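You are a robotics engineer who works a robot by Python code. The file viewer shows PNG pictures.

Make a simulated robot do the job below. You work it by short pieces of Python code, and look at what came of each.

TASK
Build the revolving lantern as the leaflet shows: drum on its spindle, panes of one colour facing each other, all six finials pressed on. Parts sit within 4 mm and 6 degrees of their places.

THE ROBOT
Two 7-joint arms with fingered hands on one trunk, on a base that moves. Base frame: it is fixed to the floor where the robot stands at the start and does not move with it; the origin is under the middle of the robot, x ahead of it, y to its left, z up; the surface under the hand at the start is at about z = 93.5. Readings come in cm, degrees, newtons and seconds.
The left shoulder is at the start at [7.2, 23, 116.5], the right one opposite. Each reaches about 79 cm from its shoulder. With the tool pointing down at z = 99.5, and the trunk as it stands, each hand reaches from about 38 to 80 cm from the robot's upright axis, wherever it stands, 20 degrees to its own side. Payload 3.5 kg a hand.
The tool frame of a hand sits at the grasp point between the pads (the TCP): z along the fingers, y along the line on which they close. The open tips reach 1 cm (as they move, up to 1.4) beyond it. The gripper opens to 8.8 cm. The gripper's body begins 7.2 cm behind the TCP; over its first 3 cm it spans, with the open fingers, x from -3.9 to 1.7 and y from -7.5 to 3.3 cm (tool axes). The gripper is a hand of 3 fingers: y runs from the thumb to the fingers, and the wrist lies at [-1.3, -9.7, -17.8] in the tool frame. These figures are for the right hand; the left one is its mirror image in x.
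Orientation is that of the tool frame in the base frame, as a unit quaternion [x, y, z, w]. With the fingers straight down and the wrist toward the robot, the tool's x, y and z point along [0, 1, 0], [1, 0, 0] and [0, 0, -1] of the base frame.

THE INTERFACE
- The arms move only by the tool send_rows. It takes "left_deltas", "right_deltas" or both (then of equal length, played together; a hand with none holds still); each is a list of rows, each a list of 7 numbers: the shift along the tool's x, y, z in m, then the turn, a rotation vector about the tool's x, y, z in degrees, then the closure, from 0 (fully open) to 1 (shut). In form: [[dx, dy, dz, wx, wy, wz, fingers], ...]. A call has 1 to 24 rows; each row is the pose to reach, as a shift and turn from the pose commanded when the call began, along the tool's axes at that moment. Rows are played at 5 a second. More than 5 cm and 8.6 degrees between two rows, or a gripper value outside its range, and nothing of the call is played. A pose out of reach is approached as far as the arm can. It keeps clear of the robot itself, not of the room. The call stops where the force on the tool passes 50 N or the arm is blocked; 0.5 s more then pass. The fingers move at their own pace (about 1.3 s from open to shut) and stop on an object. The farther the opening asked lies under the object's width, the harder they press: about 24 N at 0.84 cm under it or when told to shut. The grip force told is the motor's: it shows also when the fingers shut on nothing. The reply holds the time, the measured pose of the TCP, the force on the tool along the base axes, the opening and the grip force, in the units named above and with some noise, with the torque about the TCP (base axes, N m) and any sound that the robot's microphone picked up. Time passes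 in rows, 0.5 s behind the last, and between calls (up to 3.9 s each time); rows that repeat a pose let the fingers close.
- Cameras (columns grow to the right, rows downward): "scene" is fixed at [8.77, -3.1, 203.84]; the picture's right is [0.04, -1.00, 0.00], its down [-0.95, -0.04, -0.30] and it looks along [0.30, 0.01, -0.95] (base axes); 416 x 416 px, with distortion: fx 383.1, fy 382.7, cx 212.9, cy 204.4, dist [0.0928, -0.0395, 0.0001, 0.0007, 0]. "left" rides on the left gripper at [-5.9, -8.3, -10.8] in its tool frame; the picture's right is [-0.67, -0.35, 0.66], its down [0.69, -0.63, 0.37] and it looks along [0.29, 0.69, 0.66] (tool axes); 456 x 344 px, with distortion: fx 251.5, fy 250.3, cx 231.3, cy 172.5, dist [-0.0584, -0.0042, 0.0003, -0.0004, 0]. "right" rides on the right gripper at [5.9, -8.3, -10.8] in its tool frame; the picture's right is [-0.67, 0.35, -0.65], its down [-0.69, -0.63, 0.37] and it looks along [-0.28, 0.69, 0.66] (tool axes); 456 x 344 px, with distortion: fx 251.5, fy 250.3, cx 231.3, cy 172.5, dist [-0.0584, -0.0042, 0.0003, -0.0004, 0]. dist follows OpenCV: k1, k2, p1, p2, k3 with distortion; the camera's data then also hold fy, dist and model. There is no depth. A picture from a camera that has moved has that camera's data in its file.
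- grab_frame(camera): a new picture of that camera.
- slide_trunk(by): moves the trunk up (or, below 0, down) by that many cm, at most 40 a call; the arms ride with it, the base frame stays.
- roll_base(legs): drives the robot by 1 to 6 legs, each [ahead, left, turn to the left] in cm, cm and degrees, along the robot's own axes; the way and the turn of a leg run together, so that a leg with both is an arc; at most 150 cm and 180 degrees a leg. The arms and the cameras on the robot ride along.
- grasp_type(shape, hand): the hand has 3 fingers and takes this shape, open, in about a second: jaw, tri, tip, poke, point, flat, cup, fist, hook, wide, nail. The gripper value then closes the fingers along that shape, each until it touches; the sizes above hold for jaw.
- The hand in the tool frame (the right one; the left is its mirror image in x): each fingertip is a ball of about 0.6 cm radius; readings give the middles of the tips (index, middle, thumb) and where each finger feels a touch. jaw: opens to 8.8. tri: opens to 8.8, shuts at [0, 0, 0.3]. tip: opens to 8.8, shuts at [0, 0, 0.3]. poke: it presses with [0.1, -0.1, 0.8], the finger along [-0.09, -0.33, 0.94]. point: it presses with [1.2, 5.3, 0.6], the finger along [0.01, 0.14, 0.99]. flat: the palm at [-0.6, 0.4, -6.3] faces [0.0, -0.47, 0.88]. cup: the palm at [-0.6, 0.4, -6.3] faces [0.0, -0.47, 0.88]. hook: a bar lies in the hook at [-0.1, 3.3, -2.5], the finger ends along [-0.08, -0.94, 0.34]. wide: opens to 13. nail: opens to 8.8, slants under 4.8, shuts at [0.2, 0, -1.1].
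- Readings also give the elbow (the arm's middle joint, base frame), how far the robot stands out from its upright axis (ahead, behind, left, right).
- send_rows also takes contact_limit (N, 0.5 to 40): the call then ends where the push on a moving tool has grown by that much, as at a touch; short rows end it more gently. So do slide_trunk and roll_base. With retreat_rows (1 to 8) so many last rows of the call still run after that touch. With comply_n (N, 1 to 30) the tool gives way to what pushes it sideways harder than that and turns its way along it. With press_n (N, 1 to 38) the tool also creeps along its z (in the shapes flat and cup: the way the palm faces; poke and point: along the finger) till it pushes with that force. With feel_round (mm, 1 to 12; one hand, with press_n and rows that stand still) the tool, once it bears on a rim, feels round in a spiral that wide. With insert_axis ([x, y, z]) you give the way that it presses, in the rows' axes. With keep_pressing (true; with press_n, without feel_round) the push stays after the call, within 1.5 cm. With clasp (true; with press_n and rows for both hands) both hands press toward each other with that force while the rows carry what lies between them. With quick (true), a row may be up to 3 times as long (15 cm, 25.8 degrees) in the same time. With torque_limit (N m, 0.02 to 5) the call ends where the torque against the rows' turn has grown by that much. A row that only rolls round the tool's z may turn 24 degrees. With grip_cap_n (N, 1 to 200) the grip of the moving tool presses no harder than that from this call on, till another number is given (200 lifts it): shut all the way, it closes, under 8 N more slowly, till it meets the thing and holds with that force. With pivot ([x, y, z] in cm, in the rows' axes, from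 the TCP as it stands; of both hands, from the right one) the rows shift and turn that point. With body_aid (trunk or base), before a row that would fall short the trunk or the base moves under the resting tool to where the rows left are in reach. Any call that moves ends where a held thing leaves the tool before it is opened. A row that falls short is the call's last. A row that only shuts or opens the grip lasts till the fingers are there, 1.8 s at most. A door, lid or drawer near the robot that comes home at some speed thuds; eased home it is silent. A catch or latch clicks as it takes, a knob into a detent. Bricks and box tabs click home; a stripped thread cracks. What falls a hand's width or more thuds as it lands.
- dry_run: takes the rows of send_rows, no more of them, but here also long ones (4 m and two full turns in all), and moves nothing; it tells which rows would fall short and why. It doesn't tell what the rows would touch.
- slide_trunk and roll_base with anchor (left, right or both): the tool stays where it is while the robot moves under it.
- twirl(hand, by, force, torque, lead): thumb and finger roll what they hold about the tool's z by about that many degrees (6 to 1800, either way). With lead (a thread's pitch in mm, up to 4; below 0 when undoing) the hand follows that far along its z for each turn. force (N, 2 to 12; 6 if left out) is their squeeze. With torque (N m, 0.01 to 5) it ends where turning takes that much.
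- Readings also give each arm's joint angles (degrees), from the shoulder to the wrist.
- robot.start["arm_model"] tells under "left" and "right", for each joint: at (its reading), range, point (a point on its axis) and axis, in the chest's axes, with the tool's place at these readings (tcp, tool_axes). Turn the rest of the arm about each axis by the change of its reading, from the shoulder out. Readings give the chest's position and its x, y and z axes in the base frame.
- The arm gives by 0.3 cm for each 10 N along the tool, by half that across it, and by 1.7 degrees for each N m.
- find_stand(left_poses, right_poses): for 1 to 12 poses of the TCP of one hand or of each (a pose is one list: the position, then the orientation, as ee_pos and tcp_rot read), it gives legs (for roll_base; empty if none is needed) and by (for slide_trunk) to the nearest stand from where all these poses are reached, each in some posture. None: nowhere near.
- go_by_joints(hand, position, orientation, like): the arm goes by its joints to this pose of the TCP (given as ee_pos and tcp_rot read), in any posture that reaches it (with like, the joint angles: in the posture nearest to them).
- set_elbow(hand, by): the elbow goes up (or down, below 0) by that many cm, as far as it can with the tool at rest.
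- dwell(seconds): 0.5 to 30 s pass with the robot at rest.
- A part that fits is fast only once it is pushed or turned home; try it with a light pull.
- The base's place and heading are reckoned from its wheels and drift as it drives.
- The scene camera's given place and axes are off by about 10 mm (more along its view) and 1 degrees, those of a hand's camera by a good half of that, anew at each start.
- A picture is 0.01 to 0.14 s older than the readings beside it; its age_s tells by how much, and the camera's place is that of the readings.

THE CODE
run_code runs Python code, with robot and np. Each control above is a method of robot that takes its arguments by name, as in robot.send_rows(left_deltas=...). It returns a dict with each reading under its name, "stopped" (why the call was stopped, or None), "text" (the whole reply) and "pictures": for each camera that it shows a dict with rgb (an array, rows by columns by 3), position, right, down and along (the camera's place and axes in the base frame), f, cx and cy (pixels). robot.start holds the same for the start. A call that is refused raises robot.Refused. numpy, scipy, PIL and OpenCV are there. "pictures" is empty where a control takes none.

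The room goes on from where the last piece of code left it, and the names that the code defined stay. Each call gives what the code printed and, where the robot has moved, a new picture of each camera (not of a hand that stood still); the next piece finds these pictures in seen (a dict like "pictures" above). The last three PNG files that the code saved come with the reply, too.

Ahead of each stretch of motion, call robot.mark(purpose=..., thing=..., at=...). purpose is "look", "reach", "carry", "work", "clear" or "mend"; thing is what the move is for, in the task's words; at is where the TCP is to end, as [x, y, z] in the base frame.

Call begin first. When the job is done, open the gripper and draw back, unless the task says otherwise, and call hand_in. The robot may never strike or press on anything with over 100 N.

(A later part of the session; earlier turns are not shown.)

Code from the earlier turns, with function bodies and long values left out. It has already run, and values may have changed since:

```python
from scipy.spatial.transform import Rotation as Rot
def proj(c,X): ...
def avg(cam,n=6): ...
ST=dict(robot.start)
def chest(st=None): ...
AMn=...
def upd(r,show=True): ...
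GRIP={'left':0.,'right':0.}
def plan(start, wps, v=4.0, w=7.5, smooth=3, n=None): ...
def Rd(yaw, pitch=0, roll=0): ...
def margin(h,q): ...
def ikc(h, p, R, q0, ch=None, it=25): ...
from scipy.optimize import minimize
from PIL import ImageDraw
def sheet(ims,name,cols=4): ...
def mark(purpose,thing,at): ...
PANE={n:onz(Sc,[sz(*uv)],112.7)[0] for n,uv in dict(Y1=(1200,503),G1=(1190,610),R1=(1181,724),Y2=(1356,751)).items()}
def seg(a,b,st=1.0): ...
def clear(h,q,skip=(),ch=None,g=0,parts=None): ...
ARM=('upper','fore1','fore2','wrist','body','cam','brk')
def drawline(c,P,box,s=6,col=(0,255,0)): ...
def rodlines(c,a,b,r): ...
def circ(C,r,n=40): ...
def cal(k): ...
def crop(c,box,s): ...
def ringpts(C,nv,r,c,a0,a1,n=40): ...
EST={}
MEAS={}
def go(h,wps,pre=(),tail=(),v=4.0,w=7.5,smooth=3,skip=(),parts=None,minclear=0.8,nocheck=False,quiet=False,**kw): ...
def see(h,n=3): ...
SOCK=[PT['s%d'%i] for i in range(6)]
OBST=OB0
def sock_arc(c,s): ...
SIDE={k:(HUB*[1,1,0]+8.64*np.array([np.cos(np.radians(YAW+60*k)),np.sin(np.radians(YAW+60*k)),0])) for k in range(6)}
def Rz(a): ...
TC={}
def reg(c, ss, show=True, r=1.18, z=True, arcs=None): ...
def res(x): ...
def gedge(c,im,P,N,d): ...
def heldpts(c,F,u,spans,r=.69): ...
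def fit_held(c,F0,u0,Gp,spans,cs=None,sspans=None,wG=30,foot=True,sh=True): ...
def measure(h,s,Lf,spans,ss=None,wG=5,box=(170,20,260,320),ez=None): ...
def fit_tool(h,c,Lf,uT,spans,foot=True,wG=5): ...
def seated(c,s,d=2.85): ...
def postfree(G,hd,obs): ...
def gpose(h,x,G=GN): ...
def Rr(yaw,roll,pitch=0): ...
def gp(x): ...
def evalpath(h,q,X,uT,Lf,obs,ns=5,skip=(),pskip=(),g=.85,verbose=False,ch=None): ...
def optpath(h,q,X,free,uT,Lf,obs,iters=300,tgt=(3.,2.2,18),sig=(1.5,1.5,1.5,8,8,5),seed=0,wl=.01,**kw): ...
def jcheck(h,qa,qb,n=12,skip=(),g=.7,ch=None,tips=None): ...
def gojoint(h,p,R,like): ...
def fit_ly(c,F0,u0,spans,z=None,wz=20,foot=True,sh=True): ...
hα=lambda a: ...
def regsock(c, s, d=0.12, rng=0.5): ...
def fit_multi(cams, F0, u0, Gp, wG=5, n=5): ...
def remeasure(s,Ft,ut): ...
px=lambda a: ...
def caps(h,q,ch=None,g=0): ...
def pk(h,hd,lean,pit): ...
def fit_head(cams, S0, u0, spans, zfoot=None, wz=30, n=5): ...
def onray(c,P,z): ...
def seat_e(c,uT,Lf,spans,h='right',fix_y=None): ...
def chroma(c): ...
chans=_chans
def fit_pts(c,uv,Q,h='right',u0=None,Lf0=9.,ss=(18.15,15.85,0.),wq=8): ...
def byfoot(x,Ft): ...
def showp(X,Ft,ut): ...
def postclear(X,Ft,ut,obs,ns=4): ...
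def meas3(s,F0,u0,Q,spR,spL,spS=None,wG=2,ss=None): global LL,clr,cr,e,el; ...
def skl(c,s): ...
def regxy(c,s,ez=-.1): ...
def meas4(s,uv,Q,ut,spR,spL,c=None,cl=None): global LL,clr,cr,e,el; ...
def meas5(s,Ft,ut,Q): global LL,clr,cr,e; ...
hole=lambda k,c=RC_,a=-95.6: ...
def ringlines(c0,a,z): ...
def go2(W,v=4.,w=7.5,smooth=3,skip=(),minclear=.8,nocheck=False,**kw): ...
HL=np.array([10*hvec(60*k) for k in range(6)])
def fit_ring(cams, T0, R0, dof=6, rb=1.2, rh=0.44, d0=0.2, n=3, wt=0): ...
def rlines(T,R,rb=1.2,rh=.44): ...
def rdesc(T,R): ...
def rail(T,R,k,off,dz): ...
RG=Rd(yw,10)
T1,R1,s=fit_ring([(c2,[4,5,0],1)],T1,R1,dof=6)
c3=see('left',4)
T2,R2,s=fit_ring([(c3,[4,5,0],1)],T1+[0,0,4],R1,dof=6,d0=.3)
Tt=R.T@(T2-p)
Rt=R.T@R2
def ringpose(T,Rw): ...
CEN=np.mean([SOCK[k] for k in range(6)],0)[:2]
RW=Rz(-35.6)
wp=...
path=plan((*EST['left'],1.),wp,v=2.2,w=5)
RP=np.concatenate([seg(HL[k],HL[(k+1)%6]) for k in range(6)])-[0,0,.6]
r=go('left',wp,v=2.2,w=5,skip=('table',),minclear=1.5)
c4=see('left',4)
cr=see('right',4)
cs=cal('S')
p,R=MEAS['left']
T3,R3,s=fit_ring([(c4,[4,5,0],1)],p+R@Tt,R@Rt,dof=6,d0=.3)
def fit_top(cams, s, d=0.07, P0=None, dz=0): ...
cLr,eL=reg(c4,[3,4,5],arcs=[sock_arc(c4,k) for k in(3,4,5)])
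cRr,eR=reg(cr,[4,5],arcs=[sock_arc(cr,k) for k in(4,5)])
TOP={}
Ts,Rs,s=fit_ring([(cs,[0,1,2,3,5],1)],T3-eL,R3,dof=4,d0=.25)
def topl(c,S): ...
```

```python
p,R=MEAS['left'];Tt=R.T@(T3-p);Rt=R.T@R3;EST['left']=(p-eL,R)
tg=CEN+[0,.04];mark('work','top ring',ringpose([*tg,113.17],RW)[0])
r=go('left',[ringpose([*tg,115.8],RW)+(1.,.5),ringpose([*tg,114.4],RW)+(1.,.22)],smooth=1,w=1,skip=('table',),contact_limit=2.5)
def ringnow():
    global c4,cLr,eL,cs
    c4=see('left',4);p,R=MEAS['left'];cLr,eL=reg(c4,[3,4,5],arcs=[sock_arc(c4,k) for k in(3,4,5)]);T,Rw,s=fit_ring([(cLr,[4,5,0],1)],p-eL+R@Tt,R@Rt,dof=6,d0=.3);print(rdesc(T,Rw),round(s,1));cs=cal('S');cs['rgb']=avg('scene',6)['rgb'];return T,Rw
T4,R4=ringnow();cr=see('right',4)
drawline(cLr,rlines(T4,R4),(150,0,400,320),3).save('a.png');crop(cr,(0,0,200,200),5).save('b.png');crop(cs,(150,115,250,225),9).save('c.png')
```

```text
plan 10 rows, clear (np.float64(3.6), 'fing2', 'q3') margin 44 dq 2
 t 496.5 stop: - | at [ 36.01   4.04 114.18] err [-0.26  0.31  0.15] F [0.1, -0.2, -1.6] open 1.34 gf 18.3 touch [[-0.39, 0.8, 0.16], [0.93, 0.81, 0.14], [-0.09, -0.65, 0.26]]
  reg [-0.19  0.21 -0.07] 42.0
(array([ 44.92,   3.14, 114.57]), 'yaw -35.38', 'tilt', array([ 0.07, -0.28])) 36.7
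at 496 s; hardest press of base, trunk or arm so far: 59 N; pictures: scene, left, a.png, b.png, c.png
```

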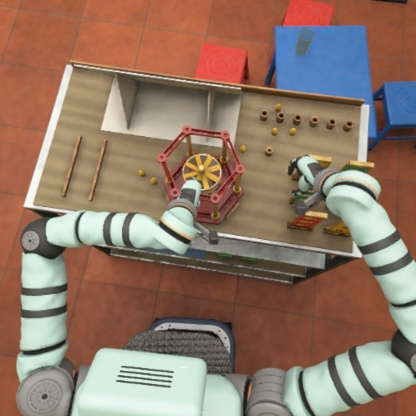

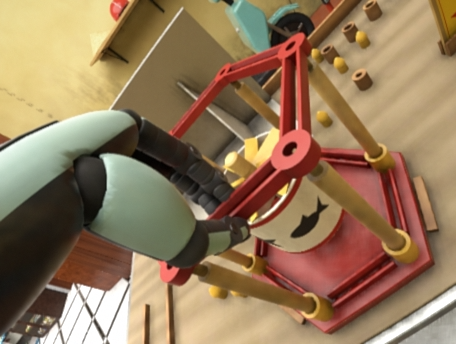

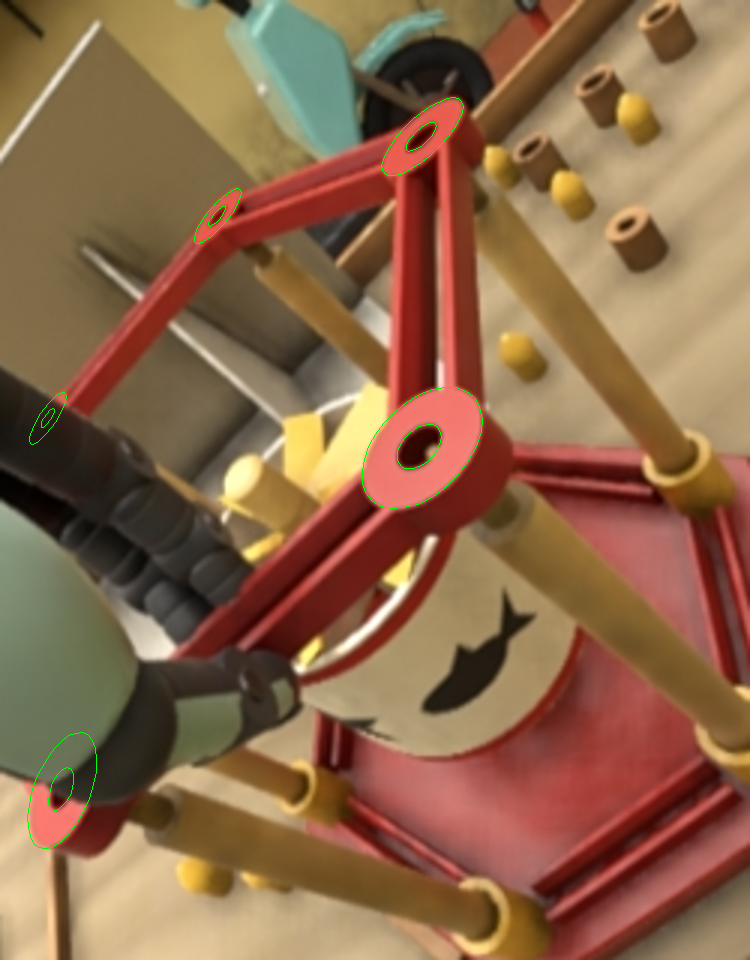

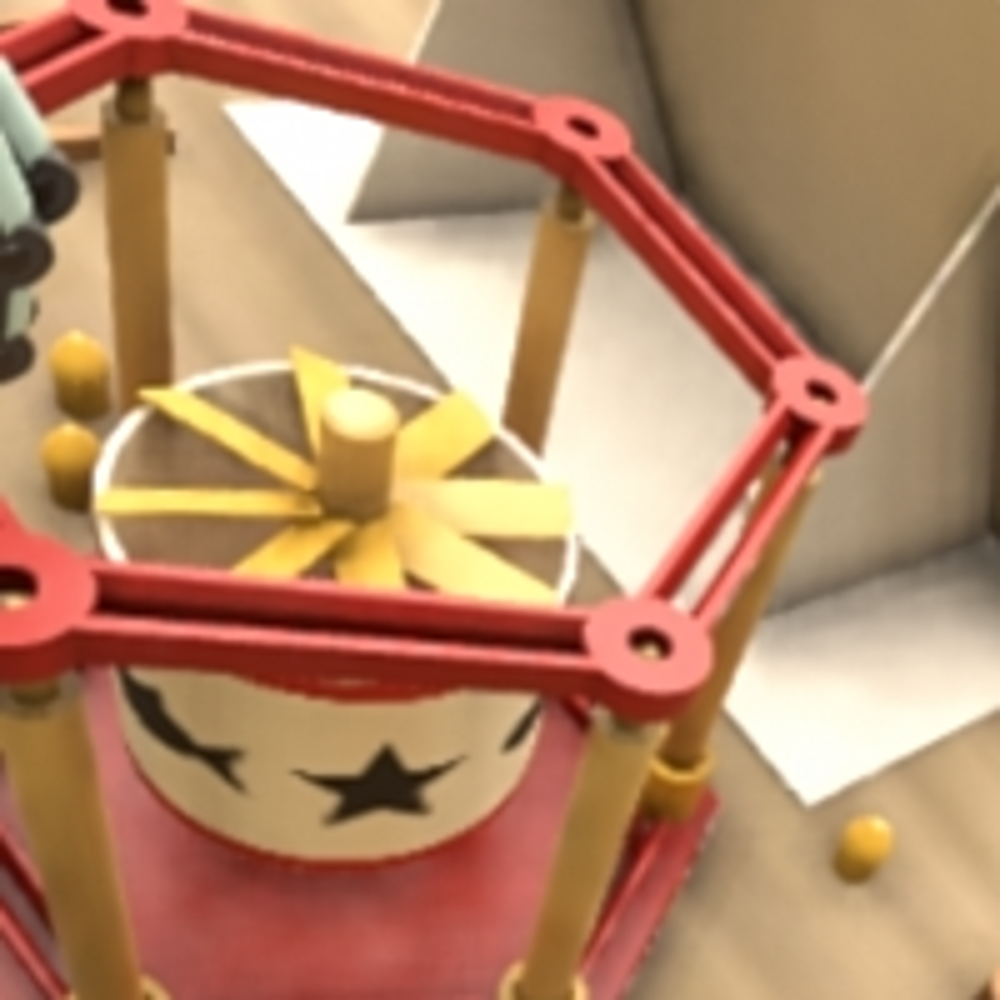

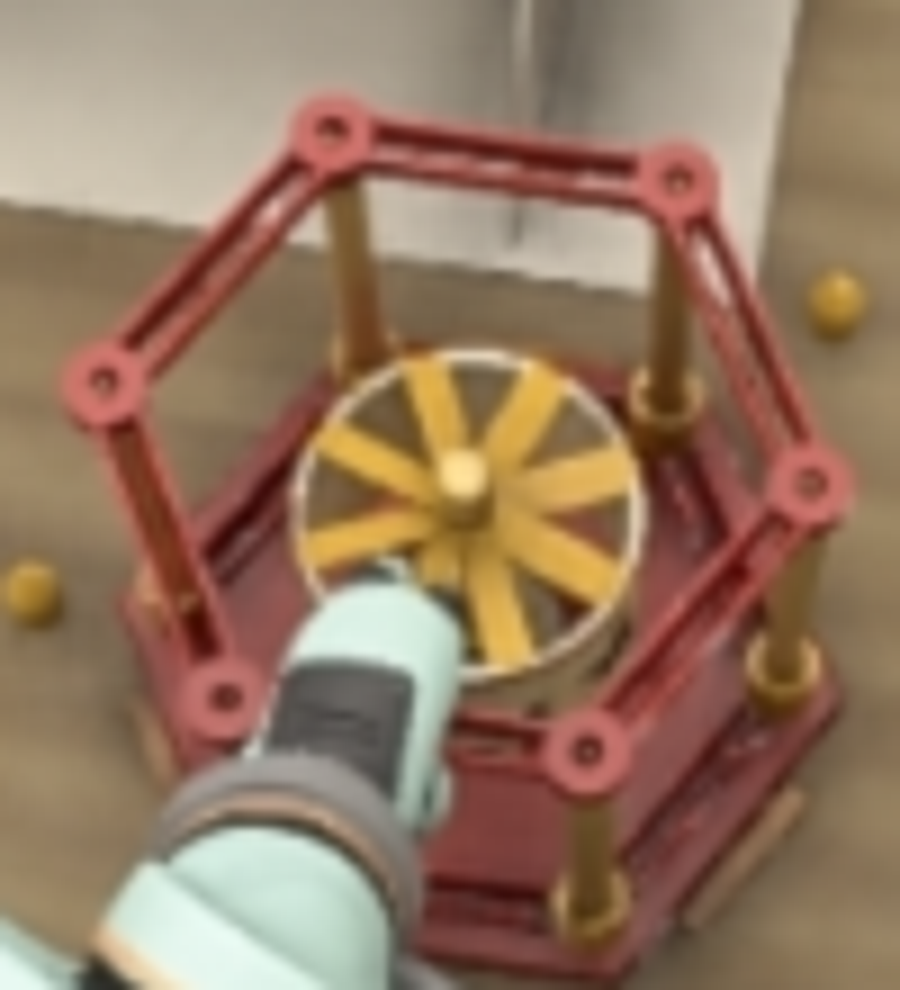

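```python
p,R=EST['left']
mark('carry','top ring',p+[0,0,-1.5])
r=go('left',[(p+[.08,-.14,-1.6],R,1.)],v=.25,contact_limit=3,nocheck=True)
T,Rw=ringnow()
cr=see('right',4)
sheet([crop(c4,(0,0,456,344),2),crop(cr,(0,0,456,344),2)],'a.png',2)
```

```text
t 498.4 stop: - | at [ 36.08   3.73 112.81] err [-0.18  0.04  0.33] F [-0.4, -0.1, -0.8] open 1.34 gf 18.2 touch [[-0.39, 0.89, 0.23], [0.95, 0.83, 0.23], [-0.04, -0.72, 0.16]]
  reg [-0.16  0.17  0.09] 42.6
(array([ 45.  ,   2.85, 113.02]), 'yaw -35.51', 'tilt', array([ 0.18, -0.1 ])) 23.9
at 498 s; hardest press of base, trunk or arm so far: 59 N; pictures: scene, left, a.png
```

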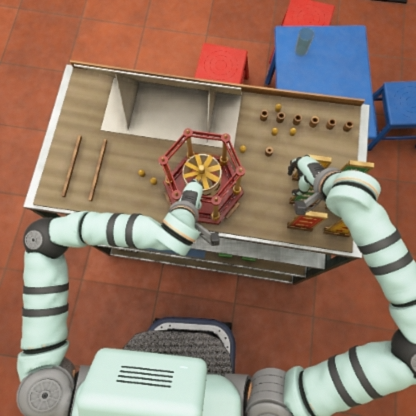

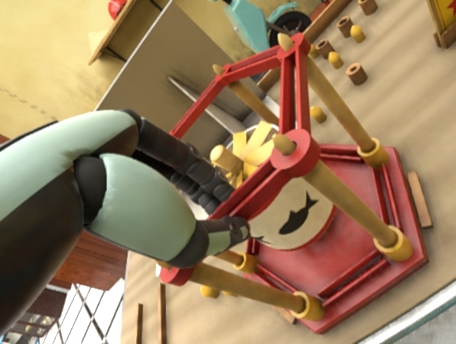

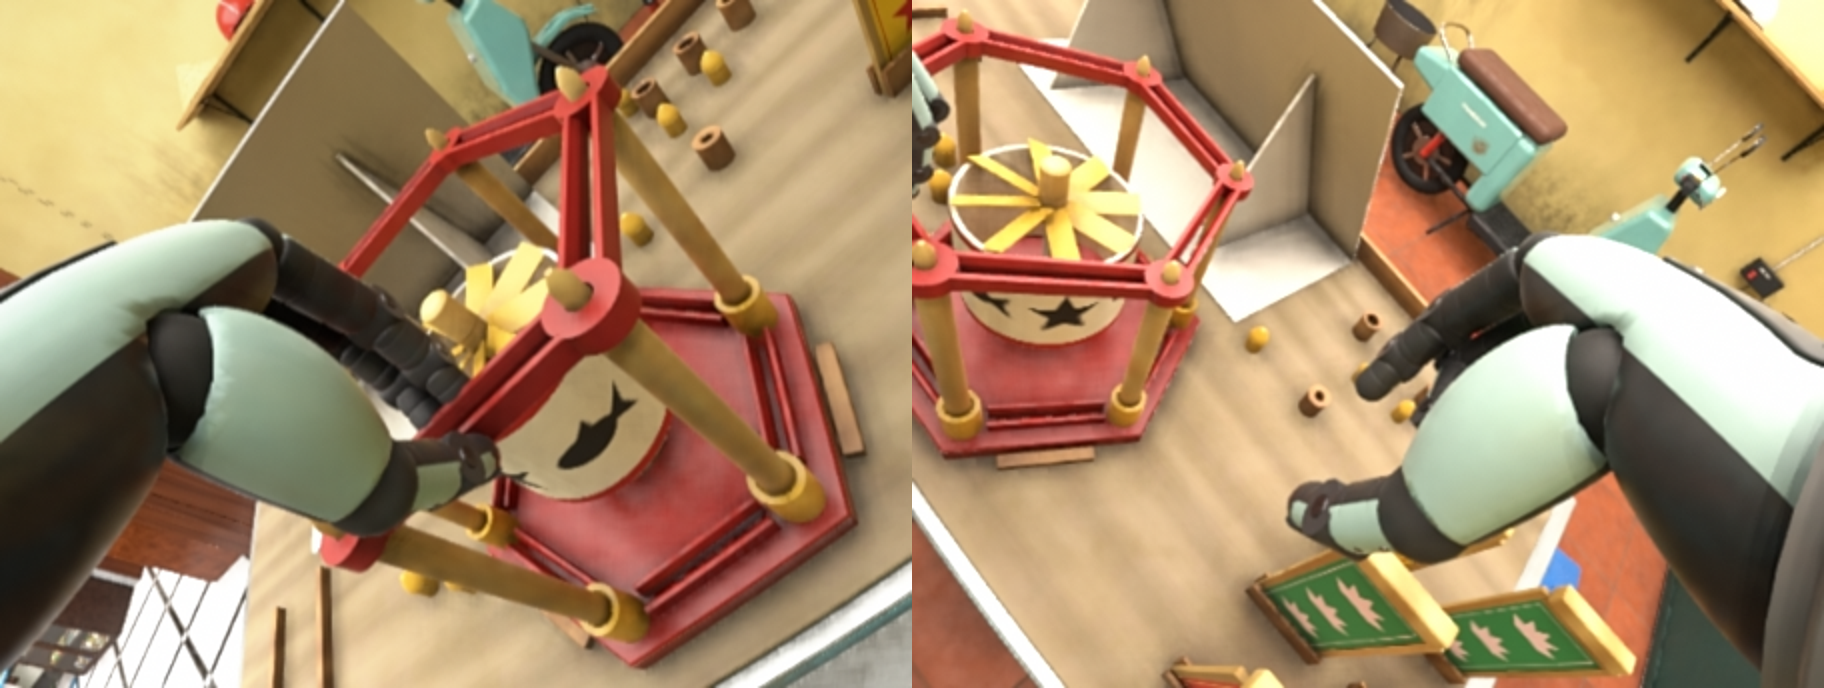

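```python
p,R=EST['left']
mark('carry','top ring',p+[0,0,-.5])
r=go('left',[(p+[0,0,-.6],R,1.)],v=.15,contact_limit=3,nocheck=True)
T,Rw=ringnow()
cr=see('right',4)
sheet([crop(c4,(230,20,400,200),5),crop(cr,(0,0,200,200),4.5)],'a.png',2)
```

```text
t 499.7 stop: stopped in row 4 (left hand): the force on the tool changed by as much as w | at [ 36.24   3.66 112.71] err [ 0.04 -0.05  0.72] F [-1.3, -0.7, 0.8] open 1.34 gf 18.3 touch [[-0.36, 0.84, 0.25], [0.84, 0.75, 0.24], [0.02, -0.69, 0.25]]
  reg [-0.03  0.09  0.07] 42.4
(array([ 45.  ,   2.89, 112.99]), 'yaw -35.32', 'tilt', array([0.16, 0.09])) 23.4
at 500 s; hardest press of base, trunk or arm so far: 59 N; pictures: scene, a.png
```

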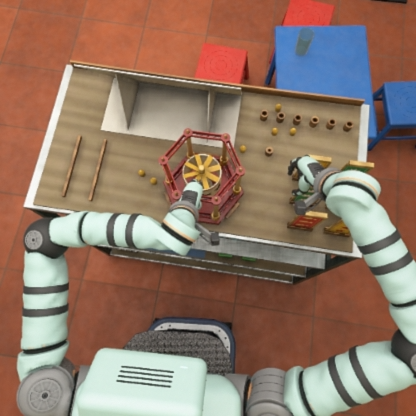

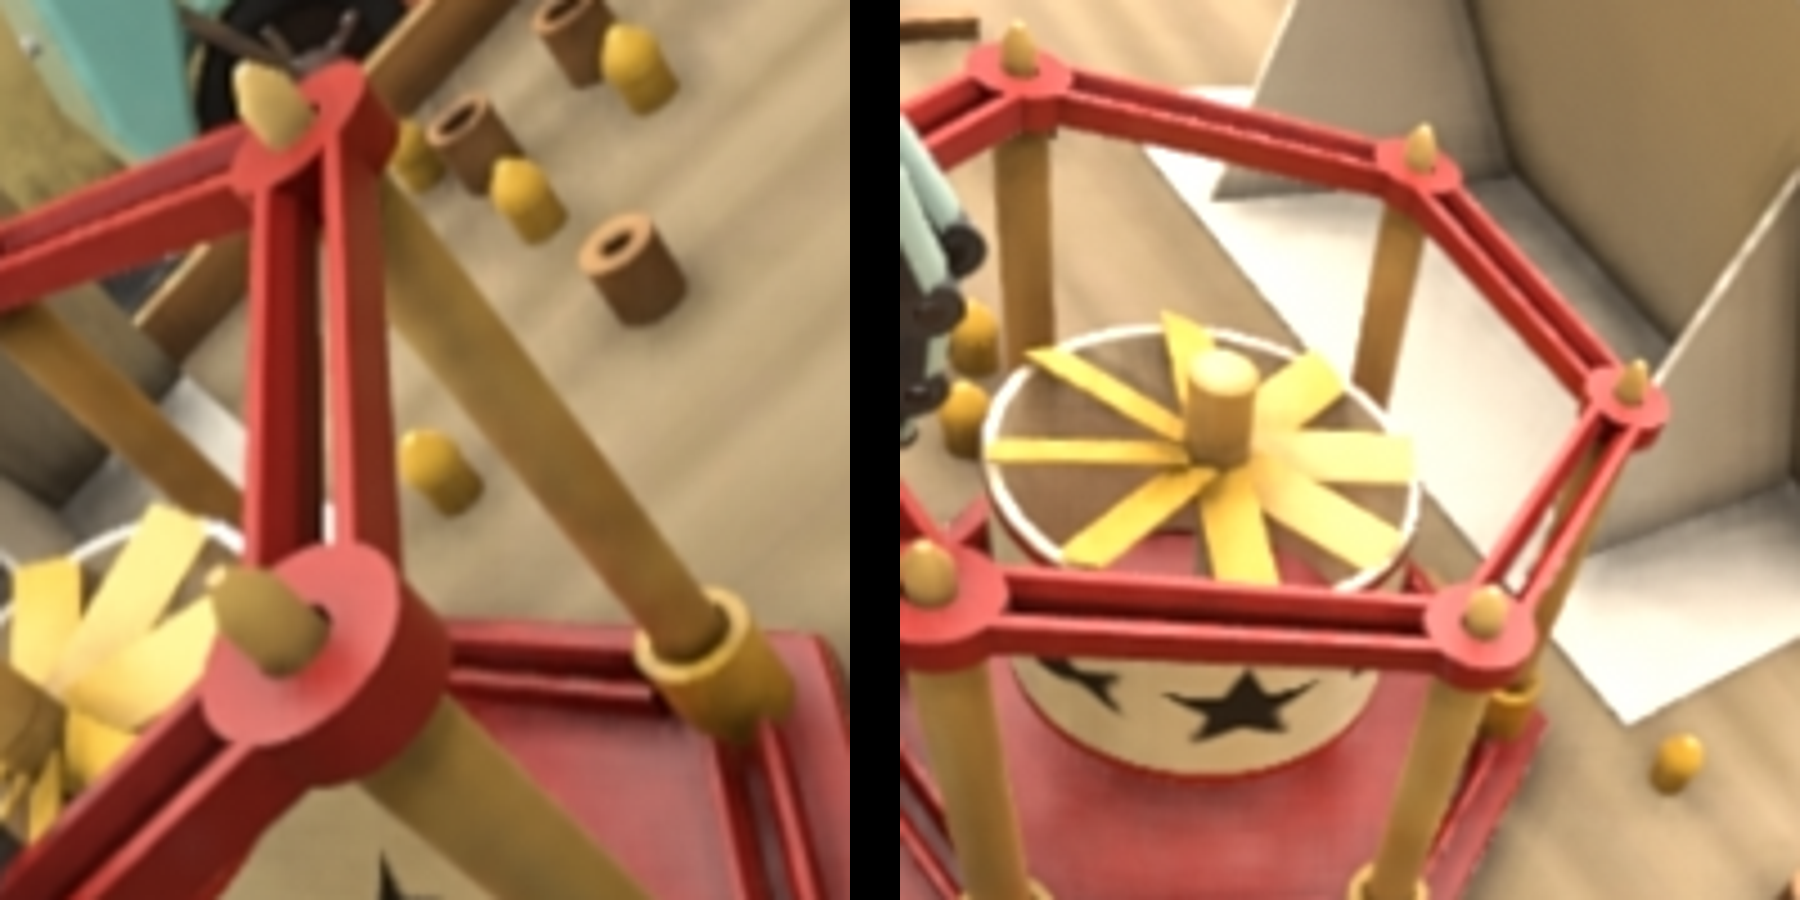

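```python
print(AMn['right']['rng'].T, chest())
print(SIDE, PANE)
print(ARM)
cr=see('right',6)
sheet([crop(cr,(130,260,380,344),7)],'a.png',1)
```

```text
[[ -66.  -23. -147.    2. -164. -164. -172.]
 [ 170.  147.  147.  144.  164.  164.  172.]] (array([-13.31,   8.11, 113.78]), array([[ 0.99,  0.  ,  0.15],
       [-0.  ,  1.  , -0.  ],
       [-0.15,  0.  ,  0.99]]))
{0: array([53.65,  2.08,  0.  ]), 1: array([50.07,  9.95,  0.  ]), 2: array([41.47, 10.78,  0.  ]), 3: array([36.45,  3.75,  0.  ]), 4: array([40.03, -4.11,  0.  ]), 5: array([48.63, -4.95,  0.  ])} {'Y1': array([ 49.39, -27.12, 112.95]), 'G1': array([ 42.13, -26.41, 112.95]), 'R1': array([ 34.7 , -25.76, 112.95]), 'Y2': array([ 33.61, -36.05, 112.95]), 'R2': array([ 41.04, -36.71, 112.95]), 'G2': array([ 48.3 , -37.42, 112.95])}
('upper', 'fore1', 'fore2', 'wrist', 'body', 'cam', 'brk')
at 500 s; hardest press of base, trunk or arm so far: 59 N; pictures: a.png
```

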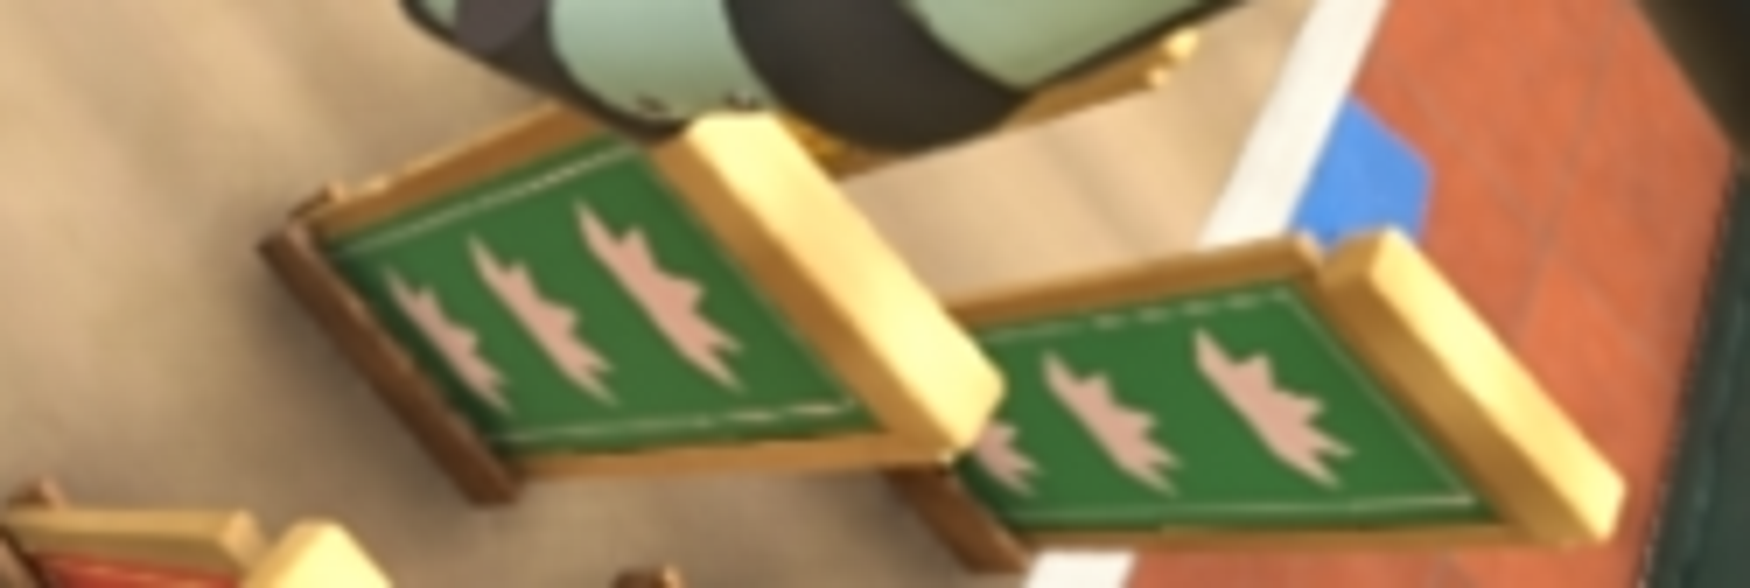

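```python
import time
def chs(dx,dy,dth,dz,tilt=None):
    # move base by world dx,dy, turn about base centre
    cp,cR=chest();b=np.array([BASE[0],BASE[1],0]);Q=Rot.from_euler('z',dth,degrees=True).as_matrix()
    return b+Q@(cp-b)+[dx,dy,dz],Q@cR
BASE=(-15.3,8.1)
NY={k:-5.55+60*k for k in range(6)}
def yawfor(k): return [-5.55,54.45,114.45][k%3]
def bestm(h,p,R,ch,n=5):
    lo,hi=AMn[h]['rng'].T;best=(-1,None)
    for q0 in ([100,40,-90,90,90,-70,60],[139,85,-106,92,139,-75,45],[90,60,-60,90,-60,70,-100],[60,50,-60,70,60,-60,100]):
        q0=np.array(q0,float)
        q,e=ikc(h,p,R,q0,ch,it=14)
        if e<.1 and margin(h,q)>best[0]: best=(margin(h,q),q)
    return best
t0=time.time()
for dz in (12,22):
  ch=chs(0,0,0,dz)
  for k in range(6):
    for yw in ([yawfor(k)] if k%3!=2 else [114.45,-65.55]):
        o=[bestm('right',SIDE[k]+[0,0,z],Rr(yw,0),ch) for z in (114,133)]
        print(dz,k,yw,[(round(m),None if q is None else q.round()) for m,q in o])
print(time.time()-t0)
```

```text
12 0 -5.55 [(55, array([105.,  32., -84.,  58.,  94., -79.,  82.])), (20, array([123.,  21., -75.,  22., 109., -96.,  63.]))]
12 1 54.45 [(48, array([ 96.,  26., -61.,  50., 110., -74.,   8.])), (-1, None)]
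12 2 114.45 [(35, array([  91.,   13.,  -29.,   40.,  129., -124.,  -28.])), (-1, None)]
12 2 -65.55 [(31, array([ 124.,    8., -108.,   50., -119.,  120.,  -97.])), (-1, None)]
12 3 -5.55 [(36, array([ 103.,   46.,  -77.,  108.,   96., -104.,  125.])), (42, array([ 124.,   48.,  -73.,   92.,  122., -115.,  113.]))]
12 4 54.45 [(48, array([ 74.,  54., -43.,  96., 109., -86.,  24.])), (35, array([  97.,   51.,  -37.,   79.,  129., -112.,   34.]))]
12 5 114.45 [(-1, None), (-1, None)]
12 5 -65.55 [(36, array([ 118.,   28., -111.,   57., -122.,  108., -102.])), (18, array([ 126.,   18.,  -88.,   20.,  128., -138.,  135.]))]
22 0 -5.55 [(51, array([ 96.,  28., -86.,  57.,  83., -70.,  85.])), (48, array([113.,  31., -81.,  50., 103., -87.,  77.]))]
22 1 54.45 [(46, array([ 87.,  23., -61.,  50., 102., -65.,   3.])), (39, array([106.,  25., -58.,  41., 118., -84.,   9.]))]
22 2 114.45 [(35, array([  83.,   12.,  -36.,   40.,  123., -111.,  -41.])), (25, array([ 105.,   13.,  -27.,   27.,  137., -133.,  -23.]))]
22 2 -65.55 [(27, array([ 112.,    4., -107.,   49., -124.,  113.,  -87.])), (31, array([ 132.,    8., -111.,   41., -118.,  128., -112.]))]
22 3 -5.55 [(36, array([  84.,   40.,  -72.,  108.,   80., -108.,  125.])), (41, array([ 114.,   48.,  -76.,  103.,  110., -107.,  120.]))]
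22 4 54.45 [(48, array([ 63.,  50., -44.,  96.,  96., -76.,  17.])), (45, array([ 84.,  54., -38.,  91., 119., -98.,  29.]))]
22 5 114.45 [(-1, None), (-1, None)]
22 5 -65.55 [(36, array([ 109.,   24., -111.,   57., -123.,  100.,  -91.])), (36, array([ 126.,   28., -111.,   49., -121.,  116., -115.]))]
9.7755868434906
at 500 s; hardest press of base, trunk or arm so far: 59 N; pictures: none, as the robot has not moved
```

```python
def bm(h,p,R,ch,q0s=([100,40,-90,90,90,-70,60],)):
    best=(-1,None)
    for q0 in q0s:
        q,e=ikc(h,p,R,np.array(q0,float),ch,it=12)
        if e<.1 and q[5]<0 and margin(h,q)>best[0]: best=(round(margin(h,q)),q.round())
    return best
QA=([83,12,-36,40,123,-111,-41],[63,50,-44,96,96,-76,17]);QB=([126,18,-88,40,128,-120,135],[100,30,-90,70,80,-110,140])
t0=time.time()
for st in [(0,0,0),(5,-8,0),(0,-15,0),(10,-15,0),(0,-25,0),(5,8,0),(0,15,0)]:
  ch=chs(*st,22)
  for roll in (-15,0,15):
    s=''
    for k in (2,5):
      for yw,Q in ((114.45,QA),(-65.55,QB)):
        s+=' k%d/%d:'%(k,yw)+str([bm('right',SIDE[k]+[0,0,z],Rr(yw,roll),ch,Q)[0] for z in (114,133)])
    print(st,roll,s)
print(time.time()-t0)
```

```text
(0, 0, 0) -15  k2/114:[46, 36] k2/-65:[-1, -1] k5/114:[37, 24] k5/-65:[9, -1]
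(0, 0, 0) 0  k2/114:[35, 25] k2/-65:[13, 11] k5/114:[-1, -1] k5/-65:[22, 26]
(0, 0, 0) 15  k2/114:[-1, -1] k2/-65:[6, 13] k5/114:[-1, -1] k5/-65:[9, 19]
(5, -8, 0) -15  k2/114:[42, 39] k2/-65:[-1, -1] k5/114:[45, 30] k5/-65:[21, 10]
(5, -8, 0) 0  k2/114:[32, 31] k2/-65:[8, 2] k5/114:[36, 20] k5/-65:[15, 16]
(5, -8, 0) 15  k2/114:[-1, -1] k2/-65:[5, 6] k5/114:[-1, -1] k5/-65:[5, 14]
(0, -15, 0) -15  k2/114:[18, -1] k2/-65:[-1, -1] k5/114:[-1, -1] k5/-65:[-1, -1]
(0, -15, 0) 0  k2/114:[-1, -1] k2/-65:[-1, -1] k5/114:[-1, -1] k5/-65:[-1, -1]
(0, -15, 0) 15  k2/114:[-1, -1] k2/-65:[-1, -1] k5/114:[-1, -1] k5/-65:[13, 18]
(10, -15, 0) -15  k2/114:[36, 36] k2/-65:[-1, -1] k5/114:[49, 33] k5/-65:[12, -1]
(10, -15, 0) 0  k2/114:[27, 26] k2/-65:[-1, -1] k5/114:[39, 22] k5/-65:[12, 7]
(10, -15, 0) 15  k2/114:[-1, -1] k2/-65:[-1, -1] k5/114:[18, -1] k5/-65:[4, 10]
(0, -25, 0) -15  k2/114:[-1, -1] k2/-65:[-1, -1] k5/114:[-1, -1] k5/-65:[-1, -1]
(0, -25, 0) 0  k2/114:[-1, -1] k2/-65:[-1, -1] k5/114:[-1, -1] k5/-65:[-1, -1]
(0, -25, 0) 15  k2/114:[-1, -1] k2/-65:[-1, -1] k5/114:[-1, -1] k5/-65:[-1, -1]
(5, 8, 0) -15  k2/114:[45, 25] k2/-65:[14, -1] k5/114:[34, 12] k5/-65:[24, 19]
(5, 8, 0) 0  k2/114:[33, 11] k2/-65:[11, 11] k5/114:[26, -1] k5/-65:[16, 23]
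(5, 8, 0) 15  k2/114:[22, -1] k2/-65:[-1, 11] k5/114:[-1, -1] k5/-65:[2, 17]
(0, 15, 0) -15  k2/114:[39, 20] k2/-65:[19, 9] k5/114:[-1, -1] k5/-65:[39, 32]
(0, 15, 0) 0  k2/114:[30, 5] k2/-65:[12, 19] k5/114:[-1, -1] k5/-65:[27, 34]
(0, 15, 0) 15  k2/114:[20, -1] k2/-65:[-1, 13] k5/114:[-1, -1] k5/-65:[21, 26]
22.03396773338318
at 500 s; hardest press of base, trunk or arm so far: 59 N; pictures: none, as the robot has not moved
```

```python
RZ=113.0
def hexpts(z,n=8): 
    C=[np.array([*SOCK[k][:2],z]) for k in range(6)];return np.concatenate([np.linspace(C[k],C[(k+1)%6],n,endpoint=False) for k in range(6)])
OBST['ring']=hexpts(RZ)
def vcam(h,p,R):
    o=dict(TC[h]);o['position']=p+R@TC[h]['position']
    for k in('right','down','along'):o[k]=R@TC[h][k]
    return o
ch=chs(0,0,0,21)
qL=np.array(ST['left_joint angles'])
for P,yw,pt in [((34,26,119),-45,0),((34,26,119),-45,15),((38,28,119),-55,15),((36,28,118),-40,20),((40,28,116),-50,25)]:
    R=Rd(yw,pt);c=vcam('left',np.array(P,float),R);q,e=ikc('left',P,R,qL);q2,e2=ikc('left',P,R,q,ch)
    print(P,yw,pt,'cam',c['position'].round(),'ring',proj(c,[SIDE[k]+[0,0,113] for k in range(6)]).round().tolist(),'rail',proj(c,[SIDE[k]+[0,0,96.5] for k in (2,3)]).round().tolist(),q.round(),round(margin('left',q)),round(margin('left',q2)),clear('left',q,g=.6))
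for n,roll in (('R1',0),('R2',0),('Y1',0),('Y2',0),('G1',-18),('G2',-18)):
    print(n,[bm('right',PANE[n]+[0,0,z],Rr(-5.55,roll),ch) for z in(-.7,20)])
for k in (2,5): print(k,[bm('right',SIDE[k]+[0,0,z],Rr(114.45,-18),ch,QA) for z in(113.7,133)])
```

```text
(34, 26, 119) -45 0 cam [ 24.  28. 129.] ring [[198.0, 63.0], [200.0, 100.0], [247.0, 88.0], [296.0, 22.0], [279.0, -10.0], [231.0, 16.0]] rail [[313.0, 150.0], [349.0, 104.0]] [  90.   70.  -38.  102.  132. -104.   45.] 32 28 (np.float64(14.7), 'fing2', 'ring')
(34, 26, 119) -45 15 cam [ 22.  29. 127.] ring [[236.0, 97.0], [233.0, 128.0], [276.0, 115.0], [325.0, 54.0], [313.0, 30.0], [270.0, 56.0]] rail [[347.0, 184.0], [388.0, 139.0]] [ 73.  70. -19. 111. 120. -92.  41.] 33 22 (np.float64(15.0), 'fing2', 'ring')
(38, 28, 119) -55 15 cam [ 27.  33. 127.] ring [[233.0, 103.0], [237.0, 128.0], [285.0, 104.0], [326.0, 45.0], [305.0, 31.0], [262.0, 61.0]] rail [[355.0, 177.0], [387.0, 129.0]] [ 73.  62. -16.  95. 127. -99.  23.] 37 38 (np.float64(14.6), 'fing2', 'q2')
(36, 28, 118) -40 20 cam [ 24.  31. 125.] ring [[268.0, 80.0], [263.0, 109.0], [309.0, 91.0], [367.0, 27.0], [354.0, 7.0], [306.0, 37.0]] rail [[383.0, 175.0], [432.0, 127.0]] [ 66.  71. -15. 112. 111. -85.  39.] 32 24 (np.float64(15.5), 'fing2', 'q2')
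(40, 28, 116) -50 25 cam [ 28.  33. 122.] ring [[263.0, 95.0], [261.0, 118.0], [312.0, 87.0], [364.0, 23.0], [344.0, 16.0], [297.0, 53.0]] rail [[396.0, 181.0], [439.0, 127.0]] [ 61.  60. -10. 101. 114. -84.  18.] 43 39 (np.float64(13.4), 'fing2', 'q2')
R1 [(25, array([ 64.,  90., -67., 119.,  71., -63.,  84.])), (31, array([ 90.,  96., -60., 113., 110., -89.,  74.]))]
R2 [(52, array([ 62.,  88., -64.,  92.,  86., -50.,  49.])), (52, array([ 84.,  92., -57.,  86., 112., -83.,  47.]))]
Y1 [(65, array([ 70.,  66., -61.,  79.,  81., -64.,  58.])), (61, array([ 92.,  70., -57.,  72., 103., -91.,  56.]))]
Y2 [(34, array([ 59., 101., -68., 110.,  78., -44.,  60.])), (40, array([ 83., 107., -59., 104., 115., -78.,  51.]))]
G1 [(42, array([ 74.,  73., -71., 102.,  71., -84.,  80.])), (47, array([  97.,   78.,  -66.,   97.,  101., -105.,   73.]))]
G2 [(68, array([ 70.,  71., -65.,  76.,  73., -66.,  50.])), (68, array([ 91.,  74., -60.,  70.,  94., -92.,  43.]))]
2 [(48, array([ 75.,  25., -44.,  69., 115., -88., -48.])), (37, array([  93.,   23.,  -31.,   62.,  127., -113.,  -28.]))]
5 [(43, array([  74.,   27.,  -22.,   45.,  118., -112.,  -64.])), (31, array([  97.,   30.,  -19.,   33.,  132., -133.,  -45.]))]
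at 500 s; hardest press of base, trunk or arm so far: 59 N; pictures: none, as the robot has not moved
```

```python
p,R=EST['left']
mark('clear','top ring',[38,28,119])
r=go('left',[(p+[0,0,.05],R,.62)],tail=(.62,),nocheck=True,smooth=1)
print(r['left_opening'])
assert r['left_opening']>2.5
r=go('left',[(p+[-.1,0,5],R,.62,1.5),(np.array([35.5,10,120.]),Rd(-15,12),.62),(np.array([38,28,119.]),Rd(-46,15),.62)],v=3.5,skip=('ring','q3','q4','drum'),minclear=.3)
mark('reach','red pane',PANE['R1']+[0,0,3.5])
r=upd(robot.grasp_type(shape='jaw',hand='right'));GRIP['right']=0;print(r['stopped'],r['right_opening'],ST.get('right_shape'))
cs=cal('S');cs['rgb']=avg('scene',6)['rgb'];cl=see('left',4)
sheet([crop(cs,(150,110,260,230),7),crop(cl,(180,0,456,220),4)],'a.png',2)
```

```text
t 501.3 stop: - | at [ 36.17   3.79 112.6 ] err [-0.14  0.15 -0.03] F [0.7, 0.1, -1.5] open 3.34 gf 0.0 touch None
3.34
plan 13 rows, clear (np.float64(6.4), 'fing2', 'spindle') margin 35 dq 13
 t 505.1 stop: - | at [ 37.95  28.03 119.06] err [-0.05  0.03  0.06] F [0.8, 0.2, -0.5] open 3.42 gf 0.1 touch None
None 8.17 jaw
at 506 s; hardest press of base, trunk or arm so far: 59 N; pictures: scene, right, left
```

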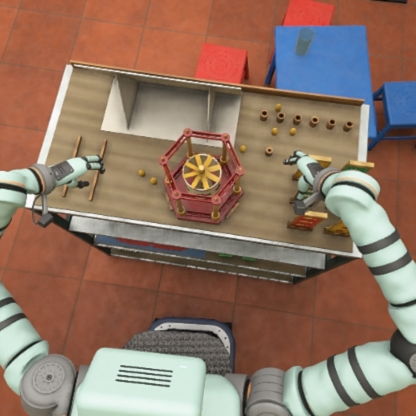

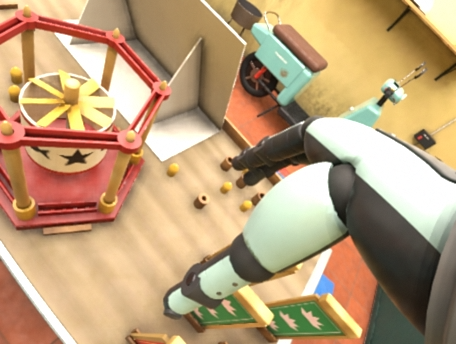

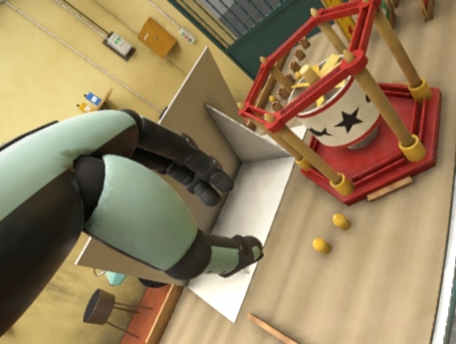

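```python
R=Rr(-5.55,0)
r=go('right',[(PANE['R1']+[0,0,3.2],R,.6)],v=3)
print(r['right_joint angles'])
c1=see('right',6);print(MEAS['right'][0])
crop(c1,(0,100,456,344),4).save('a.png')
```

```text
plan 6 rows, clear (np.float64(2.7), 'fing2', 'R1') margin 27 dq 6
 t 507.8 stop: - | at [ 34.71 -25.59 115.98] err [ 0.    0.17 -0.17] F [1.1, -0.9, 1.0] open 3.73 gf 2.2 touch None
[141.6, 95.7, -112.7, 109.4, 116.4, -81.3, 69.1]
[ 34.71 -25.59 115.98]
at 508 s; hardest press of base, trunk or arm so far: 59 N; pictures: scene, right, a.png
```

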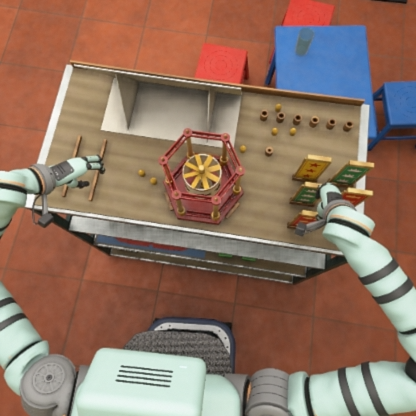

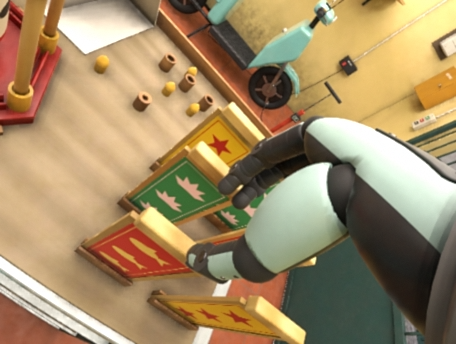

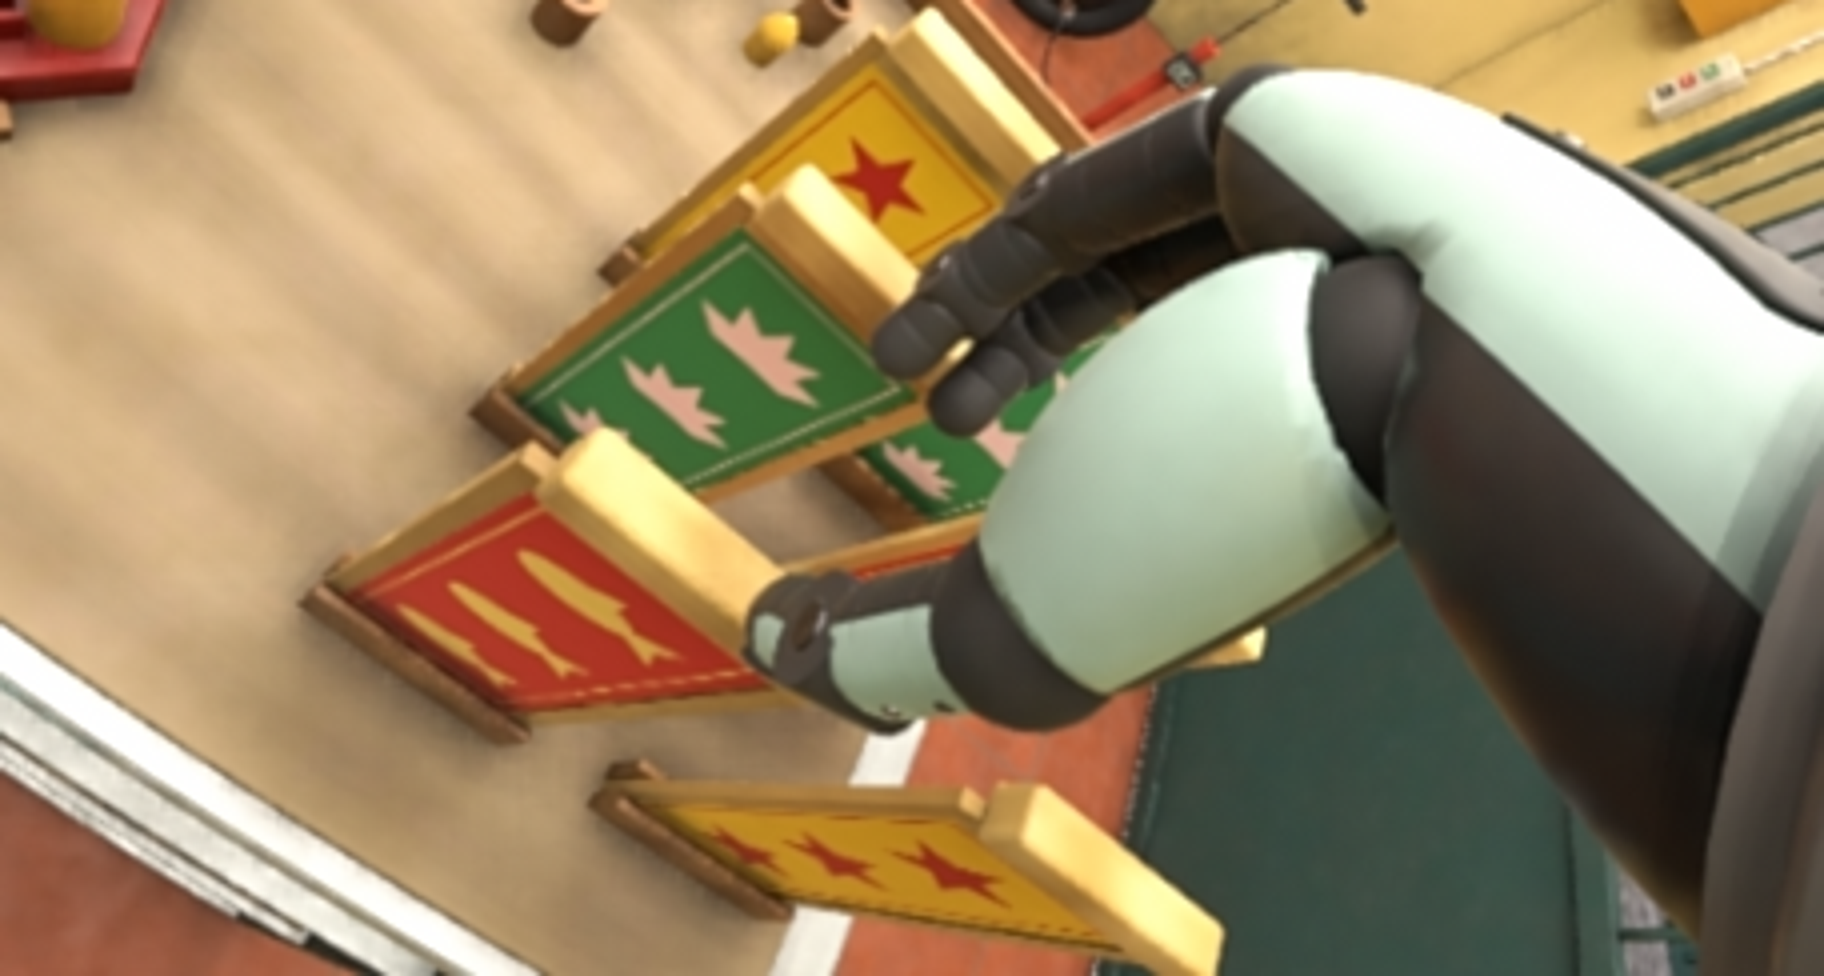

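```python
def gridcrop(c,box,s,step=10):
    im=crop(c,box,s);d=ImageDraw.Draw(im)
    for u in range((box[0]//step+1)*step,box[2],step): x=(u+.5-box[0])*s;d.line([(x,0),(x,8)],fill=(0,255,255));d.text((x+2,8),str(u),fill=(0,0,255))
    for v in range((box[1]//step+1)*step,box[3],step): y=(v+.5-box[1])*s;d.line([(0,y),(8,y)],fill=(0,255,255));d.text((10,y-5),str(v),fill=(0,0,255))
    return im
gridcrop(c1,(65,190,215,300),12).save('a.png')
gridcrop(c1,(140,280,320,344),10).save('b.png')
cs=cal('S');cs['rgb']=avg('scene',8)['rgb'];gridcrop(cs,(280,145,385,245),10).save('c.png')
```

```text
at 508 s; hardest press of base, trunk or arm so far: 59 N; pictures: a.png, b.png, c.png
```

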